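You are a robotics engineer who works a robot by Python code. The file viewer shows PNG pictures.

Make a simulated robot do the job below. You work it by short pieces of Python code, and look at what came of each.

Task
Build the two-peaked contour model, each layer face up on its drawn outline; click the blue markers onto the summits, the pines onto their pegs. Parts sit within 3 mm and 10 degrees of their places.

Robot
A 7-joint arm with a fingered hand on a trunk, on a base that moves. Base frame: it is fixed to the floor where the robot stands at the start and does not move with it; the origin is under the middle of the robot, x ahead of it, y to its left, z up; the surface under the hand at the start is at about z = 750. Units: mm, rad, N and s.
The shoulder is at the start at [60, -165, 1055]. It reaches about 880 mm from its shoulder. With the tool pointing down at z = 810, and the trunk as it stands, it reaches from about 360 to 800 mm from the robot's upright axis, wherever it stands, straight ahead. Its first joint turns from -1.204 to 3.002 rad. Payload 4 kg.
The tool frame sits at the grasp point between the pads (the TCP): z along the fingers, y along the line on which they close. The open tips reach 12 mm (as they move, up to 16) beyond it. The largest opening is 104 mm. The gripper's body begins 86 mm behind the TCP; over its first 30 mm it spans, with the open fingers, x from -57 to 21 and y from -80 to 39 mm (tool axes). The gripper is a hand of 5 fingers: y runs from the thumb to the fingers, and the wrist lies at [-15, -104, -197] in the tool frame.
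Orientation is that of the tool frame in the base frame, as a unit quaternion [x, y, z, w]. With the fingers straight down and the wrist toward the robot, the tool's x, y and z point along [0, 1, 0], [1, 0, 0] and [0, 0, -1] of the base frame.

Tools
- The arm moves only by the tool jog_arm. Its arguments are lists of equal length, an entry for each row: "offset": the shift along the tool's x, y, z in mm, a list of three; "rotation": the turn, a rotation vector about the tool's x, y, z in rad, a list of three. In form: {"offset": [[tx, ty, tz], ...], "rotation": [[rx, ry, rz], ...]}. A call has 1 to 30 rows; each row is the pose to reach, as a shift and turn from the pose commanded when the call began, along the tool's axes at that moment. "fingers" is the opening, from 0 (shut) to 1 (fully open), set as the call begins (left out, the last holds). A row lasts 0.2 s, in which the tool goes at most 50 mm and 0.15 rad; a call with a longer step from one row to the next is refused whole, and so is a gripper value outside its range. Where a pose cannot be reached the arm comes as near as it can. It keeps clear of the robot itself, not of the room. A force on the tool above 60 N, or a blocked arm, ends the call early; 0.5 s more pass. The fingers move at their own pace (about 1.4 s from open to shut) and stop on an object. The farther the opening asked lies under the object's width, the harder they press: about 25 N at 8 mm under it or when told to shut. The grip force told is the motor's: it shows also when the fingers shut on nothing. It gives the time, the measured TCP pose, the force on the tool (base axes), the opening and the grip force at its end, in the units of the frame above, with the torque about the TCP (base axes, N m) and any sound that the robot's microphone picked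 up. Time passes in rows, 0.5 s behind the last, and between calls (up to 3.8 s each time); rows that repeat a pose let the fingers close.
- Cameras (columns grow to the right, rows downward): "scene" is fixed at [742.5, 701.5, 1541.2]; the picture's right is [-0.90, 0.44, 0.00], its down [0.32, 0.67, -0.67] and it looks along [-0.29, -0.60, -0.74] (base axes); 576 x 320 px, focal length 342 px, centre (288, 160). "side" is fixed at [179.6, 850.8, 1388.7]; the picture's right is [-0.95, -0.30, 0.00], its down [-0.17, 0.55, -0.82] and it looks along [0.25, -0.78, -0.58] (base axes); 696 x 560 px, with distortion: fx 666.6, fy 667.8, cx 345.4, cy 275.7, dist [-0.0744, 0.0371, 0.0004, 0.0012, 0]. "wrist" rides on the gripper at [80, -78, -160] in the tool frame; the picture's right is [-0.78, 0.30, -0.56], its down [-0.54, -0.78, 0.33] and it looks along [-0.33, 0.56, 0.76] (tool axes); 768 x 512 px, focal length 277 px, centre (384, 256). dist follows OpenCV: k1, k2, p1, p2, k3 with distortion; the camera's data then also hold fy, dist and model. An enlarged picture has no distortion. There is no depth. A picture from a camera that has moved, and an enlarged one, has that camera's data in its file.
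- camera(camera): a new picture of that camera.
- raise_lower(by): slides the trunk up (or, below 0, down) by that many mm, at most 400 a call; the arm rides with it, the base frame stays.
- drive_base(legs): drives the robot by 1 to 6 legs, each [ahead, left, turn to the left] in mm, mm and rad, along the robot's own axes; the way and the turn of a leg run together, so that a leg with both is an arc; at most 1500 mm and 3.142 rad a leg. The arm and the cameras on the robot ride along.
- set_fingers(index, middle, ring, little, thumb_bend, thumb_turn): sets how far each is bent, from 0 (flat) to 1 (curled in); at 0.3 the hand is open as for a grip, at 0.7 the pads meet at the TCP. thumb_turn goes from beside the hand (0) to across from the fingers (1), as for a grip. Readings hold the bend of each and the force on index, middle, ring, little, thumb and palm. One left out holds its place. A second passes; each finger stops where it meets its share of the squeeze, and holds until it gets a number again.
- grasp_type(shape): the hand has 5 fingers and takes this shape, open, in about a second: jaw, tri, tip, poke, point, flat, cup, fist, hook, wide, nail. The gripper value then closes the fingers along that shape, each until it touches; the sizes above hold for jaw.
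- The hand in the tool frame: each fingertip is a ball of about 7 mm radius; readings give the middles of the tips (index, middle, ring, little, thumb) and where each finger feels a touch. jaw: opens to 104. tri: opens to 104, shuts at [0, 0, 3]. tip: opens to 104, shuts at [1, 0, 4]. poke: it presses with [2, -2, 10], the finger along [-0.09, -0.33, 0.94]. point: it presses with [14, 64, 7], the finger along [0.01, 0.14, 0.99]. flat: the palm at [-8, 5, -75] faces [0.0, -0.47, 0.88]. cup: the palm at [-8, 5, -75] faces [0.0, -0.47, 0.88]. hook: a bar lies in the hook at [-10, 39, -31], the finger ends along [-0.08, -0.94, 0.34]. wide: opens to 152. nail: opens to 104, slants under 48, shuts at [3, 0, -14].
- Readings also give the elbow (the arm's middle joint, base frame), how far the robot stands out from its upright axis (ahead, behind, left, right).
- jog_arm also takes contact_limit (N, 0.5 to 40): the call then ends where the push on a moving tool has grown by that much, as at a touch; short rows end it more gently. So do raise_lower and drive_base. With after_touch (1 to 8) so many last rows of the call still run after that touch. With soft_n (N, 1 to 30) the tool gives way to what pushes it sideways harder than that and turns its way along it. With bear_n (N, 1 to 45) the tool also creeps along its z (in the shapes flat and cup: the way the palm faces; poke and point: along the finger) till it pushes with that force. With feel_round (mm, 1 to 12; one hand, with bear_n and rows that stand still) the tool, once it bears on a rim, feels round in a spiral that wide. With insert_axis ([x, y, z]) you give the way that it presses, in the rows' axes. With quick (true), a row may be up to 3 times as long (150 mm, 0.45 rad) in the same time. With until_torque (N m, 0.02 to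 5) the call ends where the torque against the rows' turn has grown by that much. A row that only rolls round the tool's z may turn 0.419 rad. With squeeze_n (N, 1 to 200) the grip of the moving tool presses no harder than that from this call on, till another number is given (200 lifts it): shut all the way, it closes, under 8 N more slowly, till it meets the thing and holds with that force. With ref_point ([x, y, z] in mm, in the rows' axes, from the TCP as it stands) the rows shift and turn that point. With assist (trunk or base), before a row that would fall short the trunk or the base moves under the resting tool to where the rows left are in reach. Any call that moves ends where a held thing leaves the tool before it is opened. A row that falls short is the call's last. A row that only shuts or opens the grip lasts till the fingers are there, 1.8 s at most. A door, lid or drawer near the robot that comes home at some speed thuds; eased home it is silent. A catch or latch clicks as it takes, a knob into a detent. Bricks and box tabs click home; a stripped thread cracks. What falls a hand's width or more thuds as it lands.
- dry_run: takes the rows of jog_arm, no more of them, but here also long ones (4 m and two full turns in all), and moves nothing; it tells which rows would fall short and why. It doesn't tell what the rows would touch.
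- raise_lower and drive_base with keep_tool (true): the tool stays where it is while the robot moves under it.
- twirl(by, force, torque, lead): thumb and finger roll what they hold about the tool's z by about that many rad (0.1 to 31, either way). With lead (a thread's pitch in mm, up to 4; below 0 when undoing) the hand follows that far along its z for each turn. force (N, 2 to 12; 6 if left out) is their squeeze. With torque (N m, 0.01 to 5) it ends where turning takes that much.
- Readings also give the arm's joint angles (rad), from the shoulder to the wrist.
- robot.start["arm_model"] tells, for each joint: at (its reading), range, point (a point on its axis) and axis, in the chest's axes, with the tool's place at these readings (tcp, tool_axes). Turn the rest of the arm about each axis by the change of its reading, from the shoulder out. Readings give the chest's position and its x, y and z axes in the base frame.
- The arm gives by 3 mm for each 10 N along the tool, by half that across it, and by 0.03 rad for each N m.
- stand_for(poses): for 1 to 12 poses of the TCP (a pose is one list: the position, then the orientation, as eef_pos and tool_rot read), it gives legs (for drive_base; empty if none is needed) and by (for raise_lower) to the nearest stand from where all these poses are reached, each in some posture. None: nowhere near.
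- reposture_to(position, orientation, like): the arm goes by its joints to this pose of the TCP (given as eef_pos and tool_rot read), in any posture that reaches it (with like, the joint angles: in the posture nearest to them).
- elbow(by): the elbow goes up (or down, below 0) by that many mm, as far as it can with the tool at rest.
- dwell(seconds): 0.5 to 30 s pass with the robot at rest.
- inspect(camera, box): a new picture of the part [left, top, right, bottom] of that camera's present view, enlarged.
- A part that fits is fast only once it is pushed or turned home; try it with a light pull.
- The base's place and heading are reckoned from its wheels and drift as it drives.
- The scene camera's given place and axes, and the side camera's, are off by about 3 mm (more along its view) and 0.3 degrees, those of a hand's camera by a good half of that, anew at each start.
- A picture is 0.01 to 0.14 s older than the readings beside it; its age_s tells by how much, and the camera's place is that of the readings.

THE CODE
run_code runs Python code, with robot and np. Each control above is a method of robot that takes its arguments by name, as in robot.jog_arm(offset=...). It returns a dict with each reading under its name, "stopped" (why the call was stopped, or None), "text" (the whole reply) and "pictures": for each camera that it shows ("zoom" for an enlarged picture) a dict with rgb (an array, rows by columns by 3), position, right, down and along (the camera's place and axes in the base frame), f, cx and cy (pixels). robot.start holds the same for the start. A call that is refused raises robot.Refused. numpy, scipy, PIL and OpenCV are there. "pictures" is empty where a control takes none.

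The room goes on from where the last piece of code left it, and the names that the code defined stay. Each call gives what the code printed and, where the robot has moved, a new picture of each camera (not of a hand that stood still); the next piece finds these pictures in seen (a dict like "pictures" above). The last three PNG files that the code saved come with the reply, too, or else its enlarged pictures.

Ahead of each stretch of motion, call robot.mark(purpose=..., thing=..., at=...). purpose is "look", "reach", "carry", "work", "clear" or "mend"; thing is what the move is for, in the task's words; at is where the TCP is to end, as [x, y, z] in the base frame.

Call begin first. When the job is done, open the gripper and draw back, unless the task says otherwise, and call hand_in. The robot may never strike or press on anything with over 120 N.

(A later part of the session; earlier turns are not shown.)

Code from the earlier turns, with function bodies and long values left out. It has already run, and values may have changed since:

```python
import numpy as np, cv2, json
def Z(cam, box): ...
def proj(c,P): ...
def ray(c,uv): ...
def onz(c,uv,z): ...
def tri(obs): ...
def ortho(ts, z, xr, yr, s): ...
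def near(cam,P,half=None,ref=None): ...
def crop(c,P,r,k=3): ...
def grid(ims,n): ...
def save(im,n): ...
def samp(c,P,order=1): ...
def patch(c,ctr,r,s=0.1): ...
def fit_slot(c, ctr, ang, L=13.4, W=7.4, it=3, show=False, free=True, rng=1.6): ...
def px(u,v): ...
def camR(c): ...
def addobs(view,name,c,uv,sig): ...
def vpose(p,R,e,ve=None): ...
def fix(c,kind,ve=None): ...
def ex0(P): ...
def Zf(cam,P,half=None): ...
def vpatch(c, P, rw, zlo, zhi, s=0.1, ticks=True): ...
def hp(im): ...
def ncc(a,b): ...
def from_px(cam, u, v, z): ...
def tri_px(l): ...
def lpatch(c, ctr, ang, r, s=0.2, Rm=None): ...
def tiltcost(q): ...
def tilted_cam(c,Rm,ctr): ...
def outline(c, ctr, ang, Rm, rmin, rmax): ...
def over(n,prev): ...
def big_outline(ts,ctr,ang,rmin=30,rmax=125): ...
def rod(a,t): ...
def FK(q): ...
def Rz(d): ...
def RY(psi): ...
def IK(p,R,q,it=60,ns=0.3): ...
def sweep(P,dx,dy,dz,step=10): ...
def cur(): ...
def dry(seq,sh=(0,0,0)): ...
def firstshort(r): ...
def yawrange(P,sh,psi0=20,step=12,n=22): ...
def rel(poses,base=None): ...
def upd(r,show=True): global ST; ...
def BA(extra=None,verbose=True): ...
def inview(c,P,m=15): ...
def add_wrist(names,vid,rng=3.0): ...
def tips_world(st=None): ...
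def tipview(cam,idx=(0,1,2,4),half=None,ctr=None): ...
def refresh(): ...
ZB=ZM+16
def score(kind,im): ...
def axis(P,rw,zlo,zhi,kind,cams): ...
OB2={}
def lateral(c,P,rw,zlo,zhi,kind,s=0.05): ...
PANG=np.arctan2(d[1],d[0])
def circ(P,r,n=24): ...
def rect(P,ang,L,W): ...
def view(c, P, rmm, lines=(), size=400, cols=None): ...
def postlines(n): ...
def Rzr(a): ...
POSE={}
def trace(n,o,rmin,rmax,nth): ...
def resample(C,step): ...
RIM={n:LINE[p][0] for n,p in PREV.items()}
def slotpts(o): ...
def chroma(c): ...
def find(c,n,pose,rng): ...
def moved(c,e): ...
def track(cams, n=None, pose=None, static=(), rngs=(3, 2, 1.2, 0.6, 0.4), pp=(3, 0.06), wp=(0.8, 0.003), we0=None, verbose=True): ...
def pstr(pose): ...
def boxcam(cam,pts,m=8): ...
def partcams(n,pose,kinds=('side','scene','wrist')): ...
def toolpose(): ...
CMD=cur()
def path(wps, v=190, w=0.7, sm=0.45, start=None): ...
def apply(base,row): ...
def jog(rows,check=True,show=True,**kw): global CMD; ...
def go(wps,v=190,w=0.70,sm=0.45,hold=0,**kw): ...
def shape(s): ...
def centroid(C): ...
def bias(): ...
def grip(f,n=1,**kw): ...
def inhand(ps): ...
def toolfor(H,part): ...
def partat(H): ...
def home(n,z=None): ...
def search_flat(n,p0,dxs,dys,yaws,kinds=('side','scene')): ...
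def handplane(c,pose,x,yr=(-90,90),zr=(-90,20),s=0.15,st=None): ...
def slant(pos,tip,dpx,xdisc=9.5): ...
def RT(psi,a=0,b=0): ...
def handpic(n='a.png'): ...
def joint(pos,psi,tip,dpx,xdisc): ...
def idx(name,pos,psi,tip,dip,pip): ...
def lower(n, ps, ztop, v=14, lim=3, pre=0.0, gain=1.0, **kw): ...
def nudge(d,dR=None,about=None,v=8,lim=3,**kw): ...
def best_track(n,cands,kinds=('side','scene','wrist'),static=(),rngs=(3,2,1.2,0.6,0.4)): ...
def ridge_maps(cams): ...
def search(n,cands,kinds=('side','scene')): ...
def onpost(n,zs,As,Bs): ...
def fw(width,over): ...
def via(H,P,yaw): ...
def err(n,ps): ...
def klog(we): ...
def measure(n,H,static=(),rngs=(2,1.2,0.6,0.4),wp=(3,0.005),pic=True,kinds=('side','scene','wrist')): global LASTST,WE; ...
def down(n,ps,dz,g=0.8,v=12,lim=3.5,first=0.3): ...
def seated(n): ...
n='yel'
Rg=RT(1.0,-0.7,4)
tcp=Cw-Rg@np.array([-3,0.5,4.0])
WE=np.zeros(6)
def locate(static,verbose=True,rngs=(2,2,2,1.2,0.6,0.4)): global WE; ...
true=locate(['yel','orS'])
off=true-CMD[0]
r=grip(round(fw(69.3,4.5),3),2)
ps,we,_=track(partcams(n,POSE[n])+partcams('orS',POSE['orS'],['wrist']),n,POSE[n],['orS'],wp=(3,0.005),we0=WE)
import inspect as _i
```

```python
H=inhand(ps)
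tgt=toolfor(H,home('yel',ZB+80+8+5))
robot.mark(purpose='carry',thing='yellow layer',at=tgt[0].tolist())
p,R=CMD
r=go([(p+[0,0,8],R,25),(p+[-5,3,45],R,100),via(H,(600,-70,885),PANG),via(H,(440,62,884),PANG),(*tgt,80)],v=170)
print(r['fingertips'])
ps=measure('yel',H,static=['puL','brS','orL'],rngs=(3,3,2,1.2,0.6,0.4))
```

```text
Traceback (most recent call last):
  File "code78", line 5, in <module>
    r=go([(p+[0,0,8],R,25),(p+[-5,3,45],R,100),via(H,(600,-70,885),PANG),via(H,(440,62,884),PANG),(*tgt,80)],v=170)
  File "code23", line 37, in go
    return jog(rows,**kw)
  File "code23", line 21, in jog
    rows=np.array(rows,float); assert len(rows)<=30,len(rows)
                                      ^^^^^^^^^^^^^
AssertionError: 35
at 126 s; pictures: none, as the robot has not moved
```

```python
PD=float(np.degrees(PANG)); print(PD)
p,R=CMD
r=go([(p+[0,0,8],R,25),(p+[-5,3,45],R,100),via(H,(600,-70,885),PD),via(H,(440,62,884),PD),(*tgt,80)],v=170)
print(r['fingertips'])
ps=measure('yel',H,static=['puL','brS','orL'],rngs=(3,3,2,1.2,0.6,0.4))
```

```text
92.0409878107672
t 129.7 pos [404.4  86.2 869.2] psi 2.33 zax [ 0.0085  0.0694 -0.9975] F [-1.0, -0.2, -0.7] w 66.1 gf 7.3 stop None {}
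   meas-cmd [ 0.31  0.   -0.39] [-0.0007 -0.0014 -0.0004] ff [4.2, 1.8, 0.5, 0.0, 6.5, 0.0] q [ 1.47  1.03 -1.88  2.46  0.54 -1.27  1.63]
[[6.0, 38.8, 4.0], [-11.5, 39.2, 3.4], [-26.3, 39.9, -0.4], [-42.6, 34.2, -11.6], [0.0, -41.5, 3.0]]
   side/yel:396:0.04 scene/yel:286:0.07 wrist/yel:214:0.08 wrist/puL:330:0.08 wrist/brS:295:0.12 | sd [0.01 0.02 0.02] [0.01 0.03 0.01] | wrist err [1.92 0.17 0.48] [ 0.0058  0.0038 -0.0029]
yel p [401.96  82.24 867.95] yaw 92.02 normal [-0.0052 -0.0377] | off [-0.48  0.93] rot deg [ 2.16 -0.3  -0.03] | vs predicted [-0.52  0.63 -0.93]
at 130 s; pictures: scene, wrist, side, a.png
```

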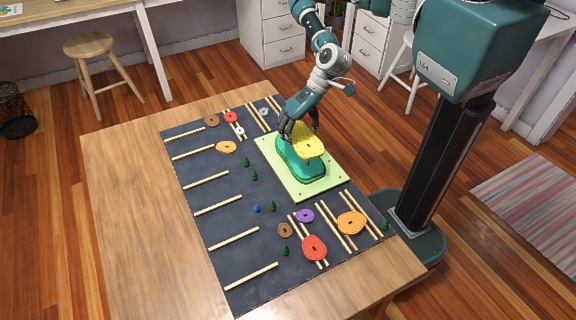

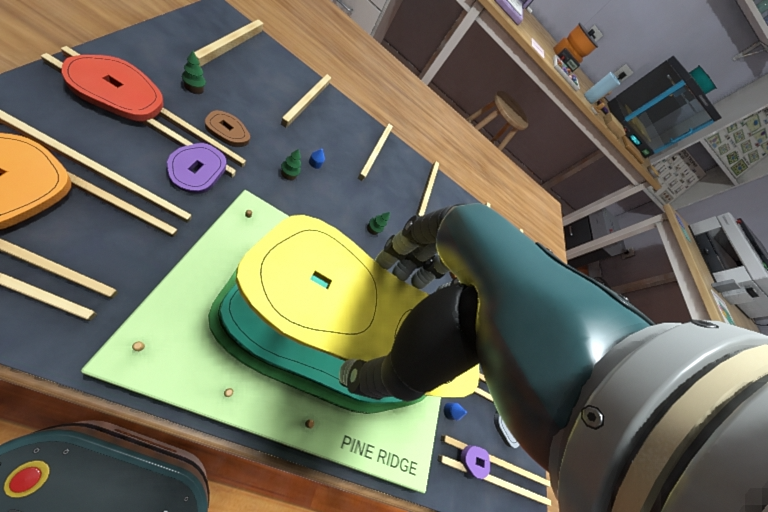

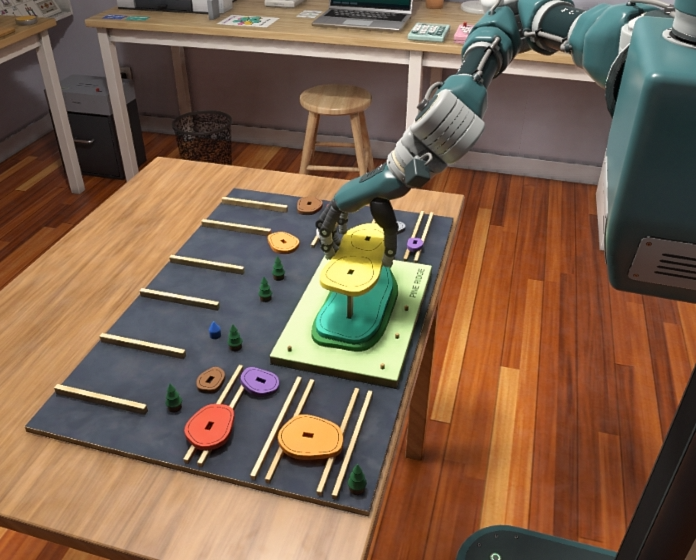

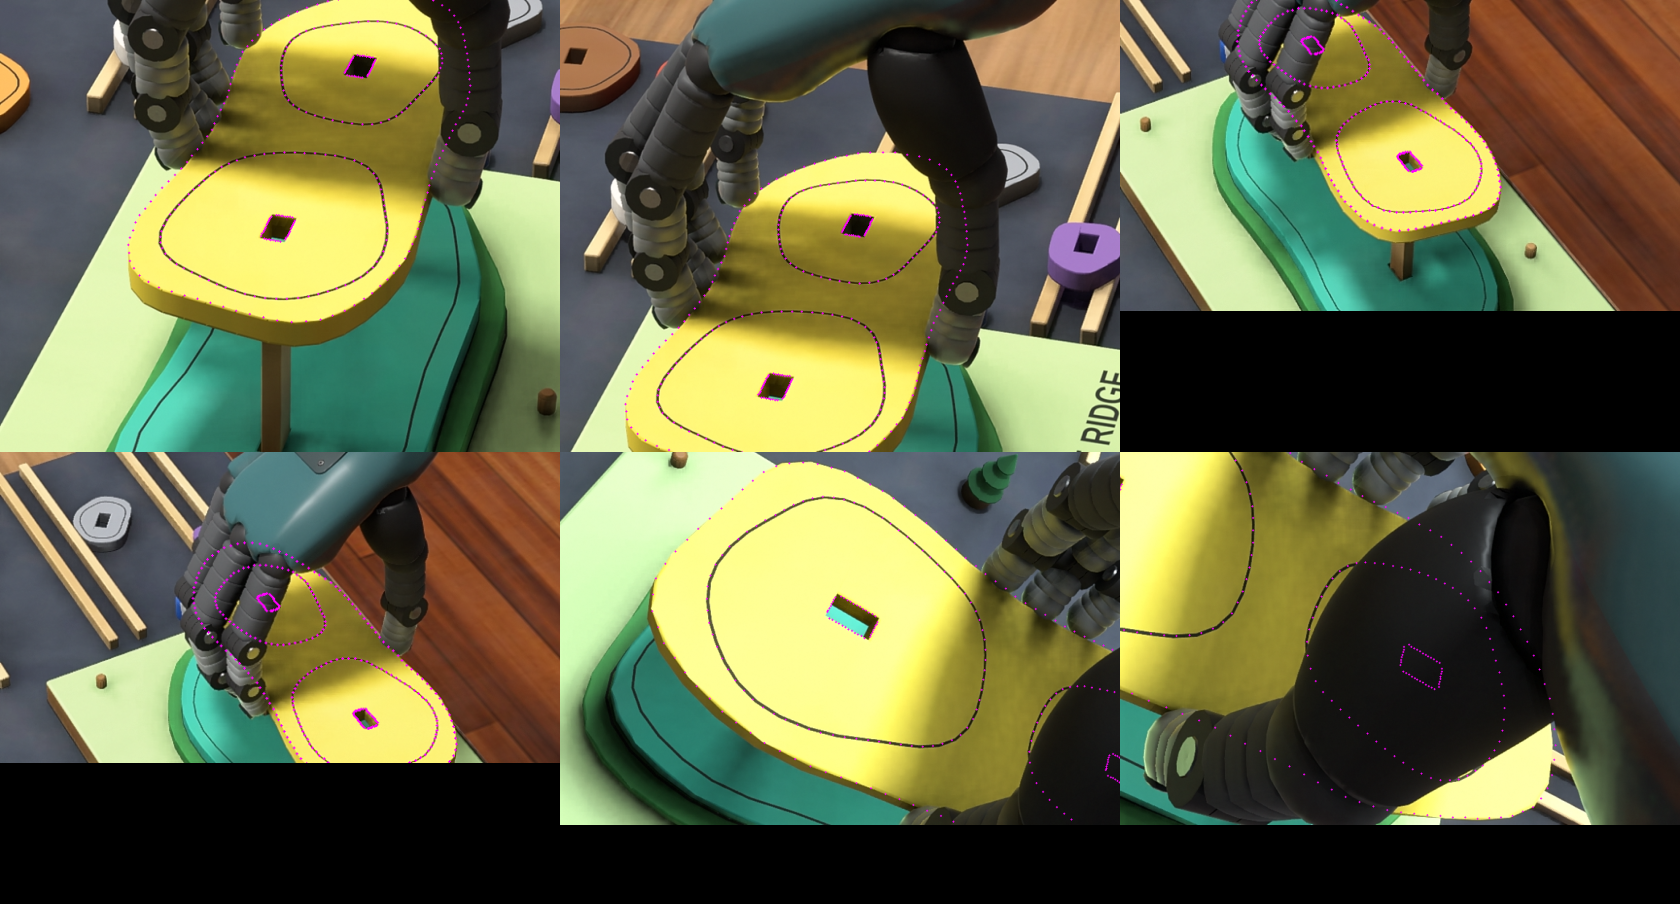

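```python
robot.mark(purpose='carry',thing='yellow layer',at=toolfor(inhand(ps),home('yel'))[0].tolist())
H=lower('yel',ps,854.0,v=14,pre=2.0)
ps=measure('yel',H,static=['puL','brS','orL'])
```

```text
t 132.4 pos [404.   86.7 853.1] psi 2.27 zax [-6.000e-04  2.830e-02 -9.996e-01] F [-0.7, 0.2, -1.7] w 66.1 gf 6.8 stop None {}
   meas-cmd [-0.61  1.07 -2.37] [-0.0042  0.0024 -0.0023] ff [4.1, 1.7, 0.5, 0.0, 6.4, 0.1] q [ 1.44  0.99 -1.9   2.44  0.51 -1.31  1.64]
    [[7.4, 34.0, 3.9], [-11.1, 33.5, 4.1], [-27.5, 34.6, 1.6], None, [-0.2, -36.8, 2.7]]
   side/yel:363:0.05 scene/yel:260:0.08 wrist/yel:219:0.07 wrist/puL:324:0.08 wrist/brS:277:0.12 | sd [0.01 0.02 0.02] [0.01 0.03 0.01] | wrist err [-0.21  1.02  0.18] [ 0.0048  0.0042 -0.0028]
yel p [403.08  82.89 852.75] yaw 92.00 normal [0.0049 0.0008] | off [0.55 1.27] rot deg [-0.05  0.28 -0.04] | vs predicted [ 0.59  1.28 -1.25]
at 132 s; pictures: scene, wrist, side, a.png
```

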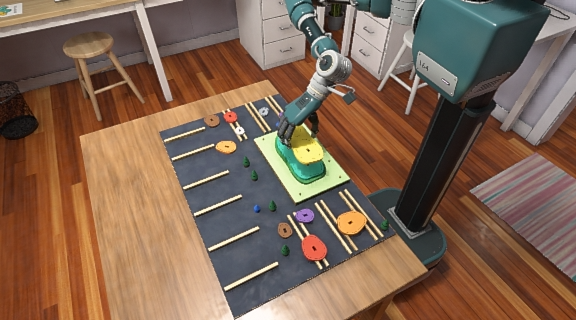

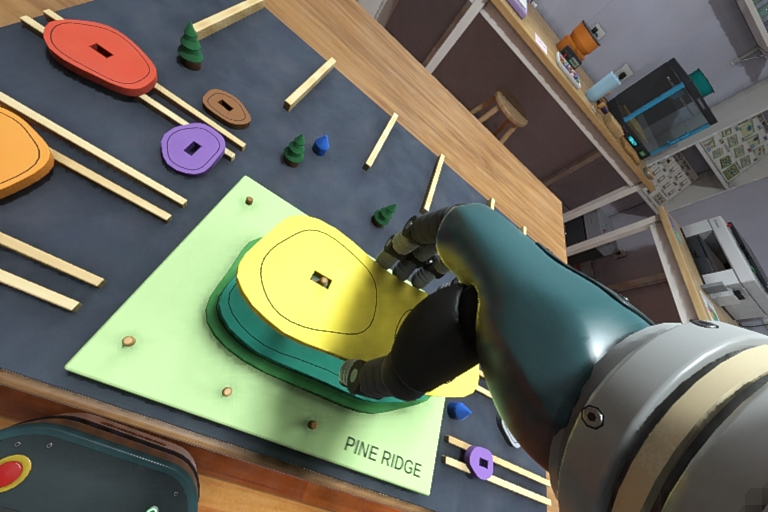

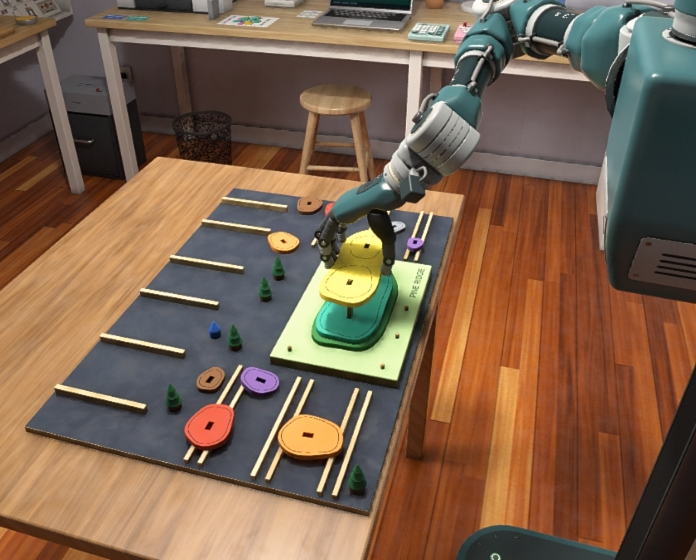

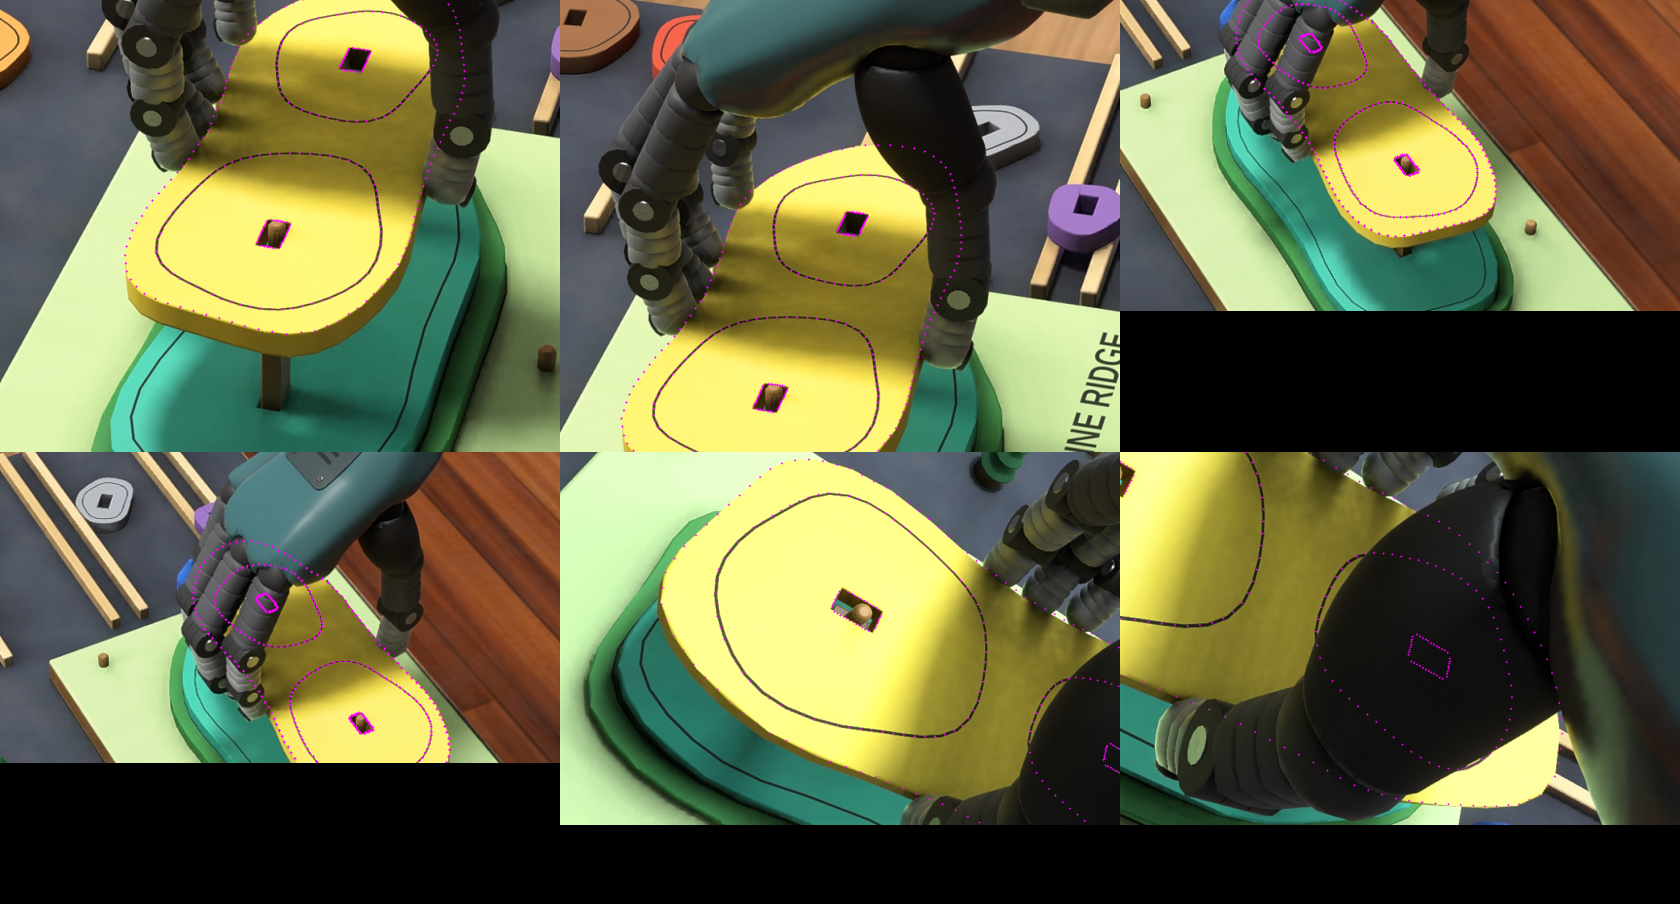

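```python
H=inhand(ps)
nudge([-0.5,-1.2,0.4],v=4)
ps=measure('yel',H,static=['puL','brS','orL'],pic=False)
```

```text
t 133.6 pos [405.   85.4 855.4] psi 2.27 zax [-6.000e-04  2.830e-02 -9.996e-01] F [-0.6, 0.0, -1.1] w 66.1 gf 7.7 stop None {}
   meas-cmd [ 0.89  0.97 -0.47] [-0.0042  0.0024 -0.0023] ff [4.2, 1.9, 0.6, 0.0, 6.6, 0.1] q [ 1.44  1.   -1.9   2.44  0.52 -1.31  1.63]
    [[7.3, 34.5, 3.6], [-10.2, 33.0, 3.8], [-26.7, 33.8, 2.0], None, [-0.2, -36.9, 2.1]]
   side/yel:373:0.04 scene/yel:265:0.08 wrist/yel:214:0.06 wrist/puL:318:0.07 wrist/brS:276:0.11 | sd [0.01 0.02 0.02] [0.01 0.03 0.01] | wrist err [ 1.74 -0.12  1.55] [ 0.005   0.0047 -0.0039]
yel p [402.35  81.62 853.9 ] yaw 92.02 normal [0.0044 0.0008] | off [-0.17  0.  ] rot deg [-0.04  0.25 -0.02] | vs predicted [-0.23 -0.07  0.75]
at 134 s; pictures: scene, wrist, side, 1001_zoom.png, 1002_zoom.png, 1003_zoom.png
```

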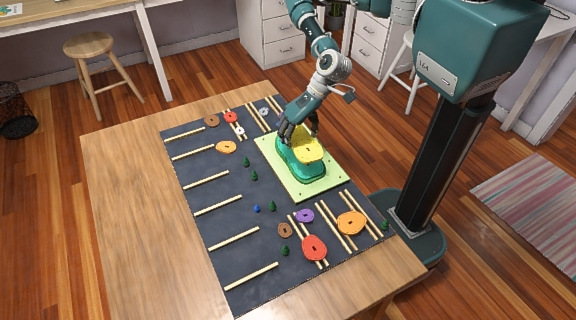

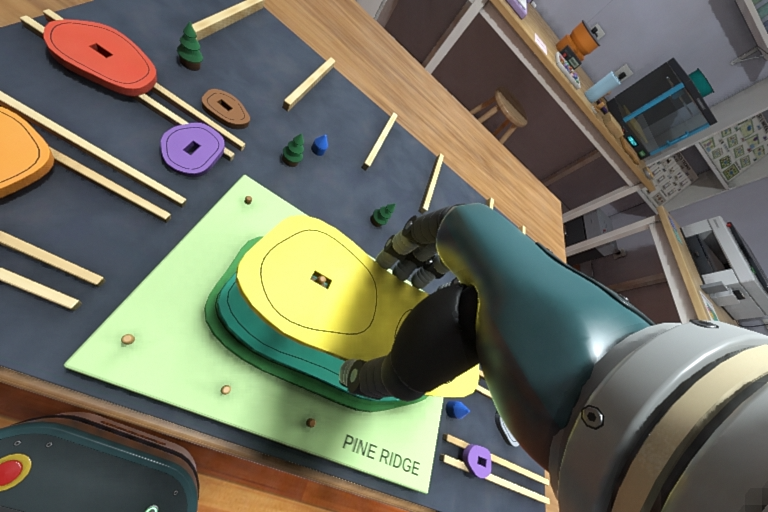

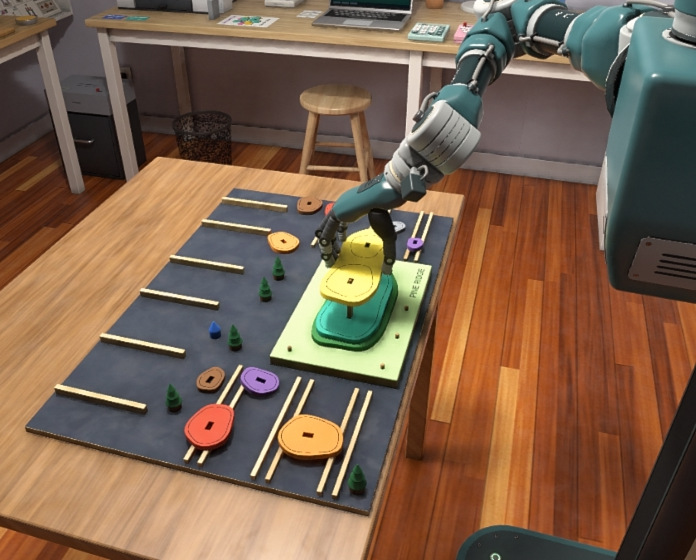

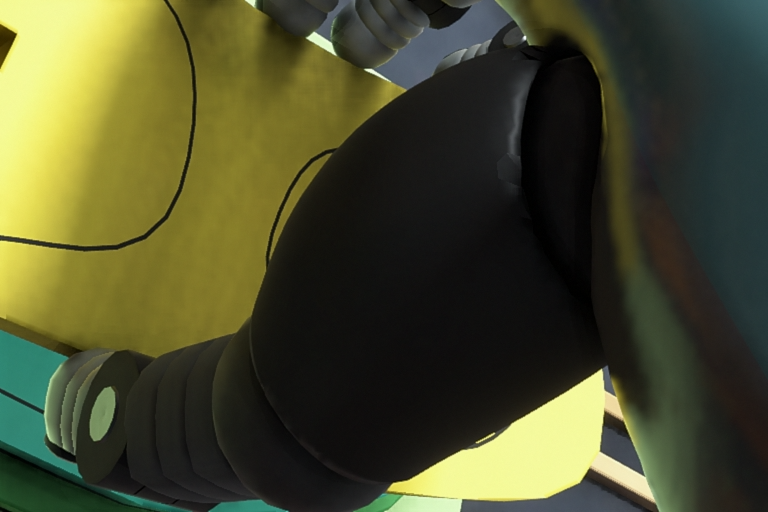

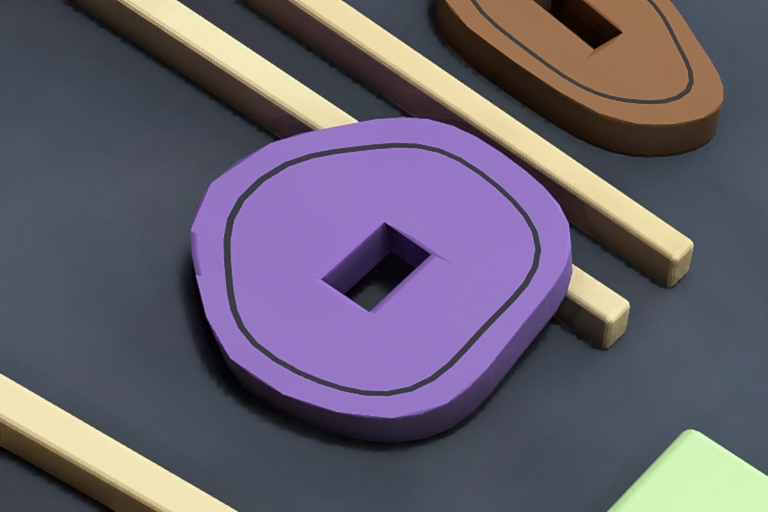

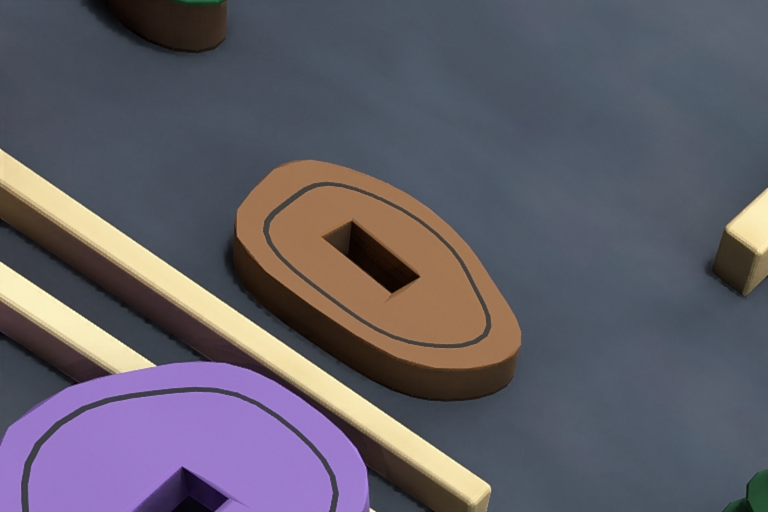

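```python
H=down('yel',ps,49.0,g=0.5,v=16,lim=3.5)
ps=measure('yel',H,static=['puL','brS','orL'],rngs=(3,2,1.2,0.6,0.4))
```

```text
t 137.5 pos [405.8  86.  806.2] psi 2.27 zax [-6.000e-04  2.830e-02 -9.996e-01] F [-0.3, 0.0, -0.6] w 66.1 gf 7.4 stop None {}
   meas-cmd [ 1.63  1.57 -0.68] [-0.0046  0.0046 -0.0024] ff [4.3, 1.9, 1.1, 0.1, 7.3, 0.1] q [ 1.33  0.96 -1.96  2.35  0.36 -1.25  1.68]
    [[6.4, 33.3, 4.3], [-10.9, 33.3, 3.5], [-28.3, 34.9, 3.1], None, [0.1, -36.9, 3.1]]
   side/yel:253:0.04 scene/yel:128:0.25 wrist/yel:169:0.10 wrist/puL:303:0.08 wrist/brS:261:0.09 | sd [0.01 0.03 0.03] [0.01 0.03 0.01] | wrist err [1.06 0.12 0.21] [ 0.0028  0.0032 -0.0028]
yel p [402.86  81.94 804.18] yaw 92.43 normal [ 0.0152 -0.042 ] | off [0.26 0.66] rot deg [2.41 0.86 0.4 ] | vs predicted [ 0.44  0.32 -0.72]
at 138 s; pictures: scene, wrist, side, a.png
```

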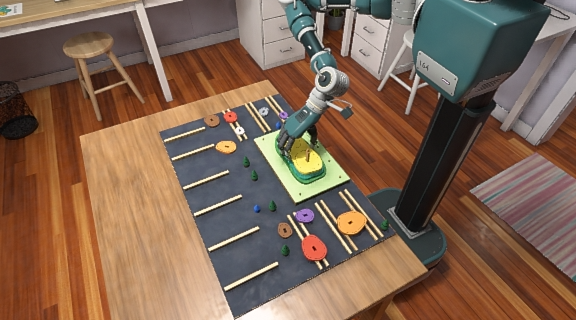

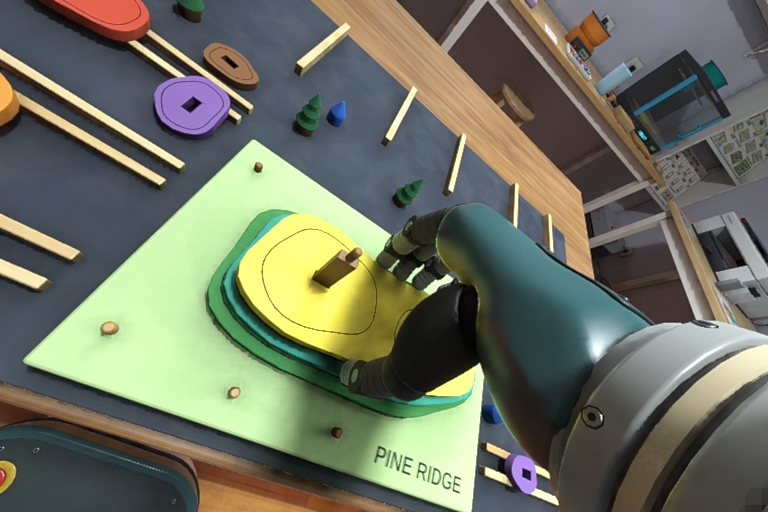

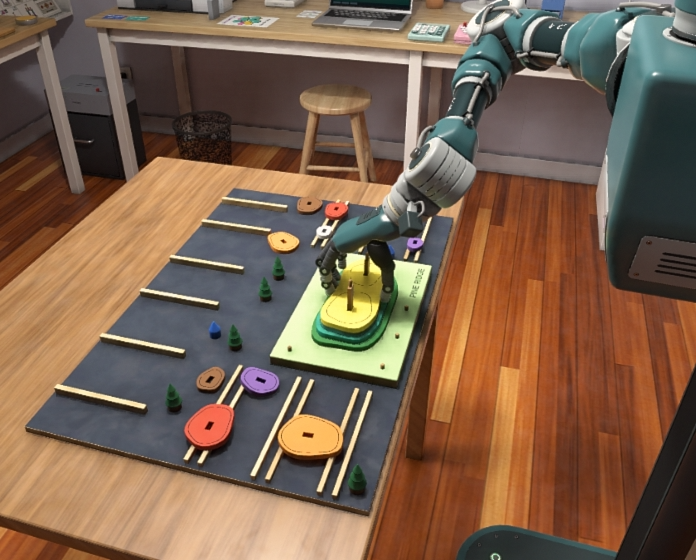

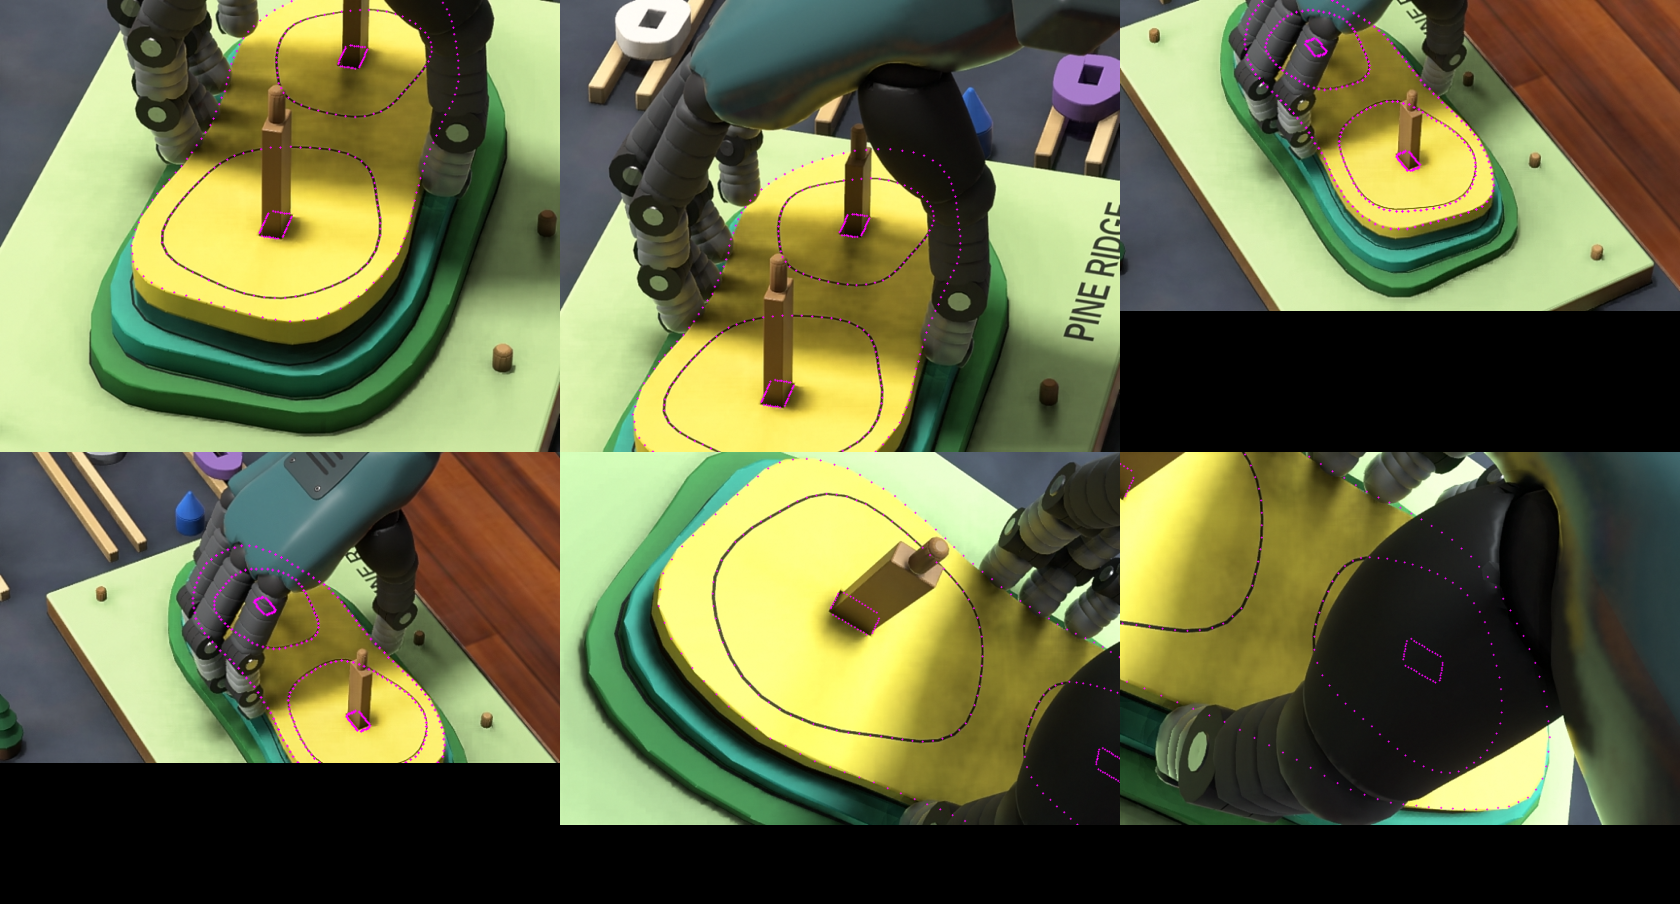

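```python
robot.mark(purpose='clear',thing='yellow layer',at=CMD[0].tolist())
grip(fw(82,0))
ps=seated('yel')
save(np.hstack([view(Zf('side',ps[0]),ps[0]+[0,30,0],60,size=600),view(Zf('scene',ps[0]),ps[0]+[0,30,0],60,size=600)]),'a.png')
print({k:(np.array(v).shape) for k,v in RIM.items()})
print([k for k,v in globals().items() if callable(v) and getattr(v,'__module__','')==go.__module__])
```

```text
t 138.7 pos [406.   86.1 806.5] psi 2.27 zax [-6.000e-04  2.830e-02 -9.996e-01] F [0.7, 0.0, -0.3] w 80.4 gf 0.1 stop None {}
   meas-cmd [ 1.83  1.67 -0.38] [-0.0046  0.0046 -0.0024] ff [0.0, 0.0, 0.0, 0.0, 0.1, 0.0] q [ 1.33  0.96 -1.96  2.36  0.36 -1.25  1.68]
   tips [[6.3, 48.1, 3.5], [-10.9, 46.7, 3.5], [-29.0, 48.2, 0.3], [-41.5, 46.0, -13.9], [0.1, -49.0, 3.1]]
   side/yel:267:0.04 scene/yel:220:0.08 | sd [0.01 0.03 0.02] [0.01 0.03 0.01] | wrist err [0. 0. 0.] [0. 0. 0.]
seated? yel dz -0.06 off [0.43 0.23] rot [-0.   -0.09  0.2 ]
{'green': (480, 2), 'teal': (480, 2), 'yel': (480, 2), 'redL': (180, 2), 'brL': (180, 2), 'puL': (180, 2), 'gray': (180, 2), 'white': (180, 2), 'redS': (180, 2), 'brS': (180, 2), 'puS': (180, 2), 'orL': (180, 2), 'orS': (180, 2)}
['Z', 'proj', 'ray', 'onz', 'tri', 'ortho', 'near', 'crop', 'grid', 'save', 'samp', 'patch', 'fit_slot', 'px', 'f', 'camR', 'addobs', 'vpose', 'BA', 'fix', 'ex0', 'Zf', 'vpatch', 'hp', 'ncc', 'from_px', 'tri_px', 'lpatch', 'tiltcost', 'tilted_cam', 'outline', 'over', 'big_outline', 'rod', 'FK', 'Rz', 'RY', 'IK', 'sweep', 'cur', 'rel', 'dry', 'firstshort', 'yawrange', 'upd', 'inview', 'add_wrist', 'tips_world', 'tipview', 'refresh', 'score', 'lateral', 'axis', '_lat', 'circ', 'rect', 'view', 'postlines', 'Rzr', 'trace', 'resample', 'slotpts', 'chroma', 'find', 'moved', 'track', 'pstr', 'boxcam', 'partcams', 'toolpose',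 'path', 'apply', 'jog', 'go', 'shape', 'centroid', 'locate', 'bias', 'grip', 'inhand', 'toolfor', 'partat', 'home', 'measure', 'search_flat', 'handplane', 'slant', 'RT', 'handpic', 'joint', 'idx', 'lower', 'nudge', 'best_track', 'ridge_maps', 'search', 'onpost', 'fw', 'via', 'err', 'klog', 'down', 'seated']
at 139 s; pictures: scene, wrist, side, a.png
```

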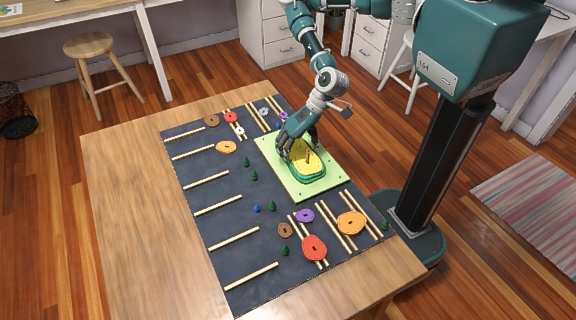

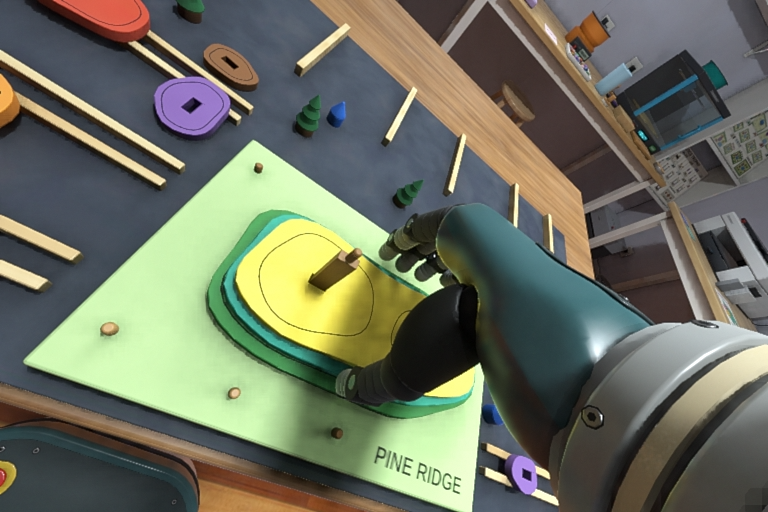

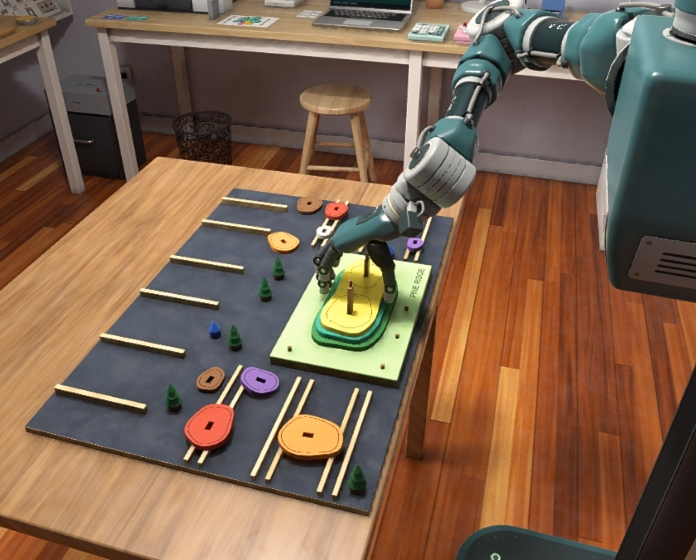

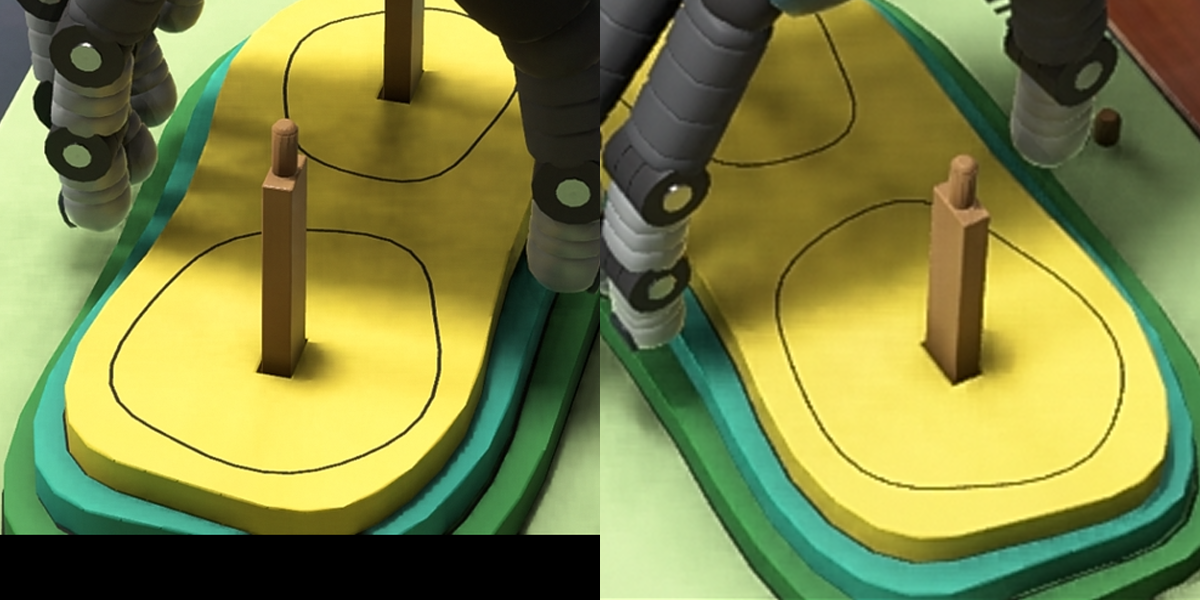

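```python
def topdown(cams,z,x0,x1,y0,y1,s=0.25):
    xs=np.arange(x0,x1,s); ys=np.arange(y1,y0,-s); X,Y=np.meshgrid(xs,ys); P=np.c_[X.ravel(),Y.ravel(),np.full(X.size,z)]
    out=np.zeros((X.size,3),np.uint8)
    for c in cams:
        uv=proj(c,P); h,w=c['rgb'].shape[:2]; ok=(uv[:,0]>1)&(uv[:,0]<w-2)&(uv[:,1]>1)&(uv[:,1]<h-2)
        im=cv2.remap(c['rgb'],uv[:,0].reshape(X.shape).astype(np.float32),uv[:,1].reshape(X.shape).astype(np.float32),cv2.INTER_LINEAR).reshape(-1,3)
        out[ok]=im[ok]
    return out.reshape(*X.shape,3),(lambda Q:np.c_[(np.atleast_2d(Q)[:,0]-x0)/s,(y1-np.atleast_2d(Q)[:,1])/s])
def gridlines(im,tf,x0,x1,y0,y1,st=20):
    for x in range(int(np.ceil(x0/st))*st,int(x1),st):
        u=int(tf([x,y0])[0,0]); cv2.line(im,(u,0),(u,8),(255,255,0),1); cv2.putText(im,str(x),(u-14,22),0,0.4,(255,255,0),1)
        for y in range(int(np.ceil(y0/st))*st,int(y1),st):
            v=int(tf([x,y])[0,1]); cv2.drawMarker(im,(u,v),(0,255,255),0,5,1)
    for y in range(int(np.ceil(y0/st))*st,int(y1),st):
        v=int(tf([x0,y])[0,1]); cv2.putText(im,str(y),(2,v+4),0,0.4,(255,255,0),1)
    return im
CN=[Zf('side',np.array([x,y,768.]),110) for x,y in [(370,340),(500,330),(590,300),(450,260),(570,220)]]
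im,tf=topdown(CN[::-1],767.9,290,640,180,440); save(gridlines(im,tf,290,640,180,440),'a.png')
CS=[Zf('scene',np.array([x,y,768.]),60) for x,y in [(380,-130),(420,-200),(560,-90),(560,-200)]]
im,tf=topdown(CS,767.9,290,660,-280,-10); save(gridlines(im,tf,290,660,-280,-10),'b.png')
```

```text
at 139 s; pictures: a.png, b.png
```

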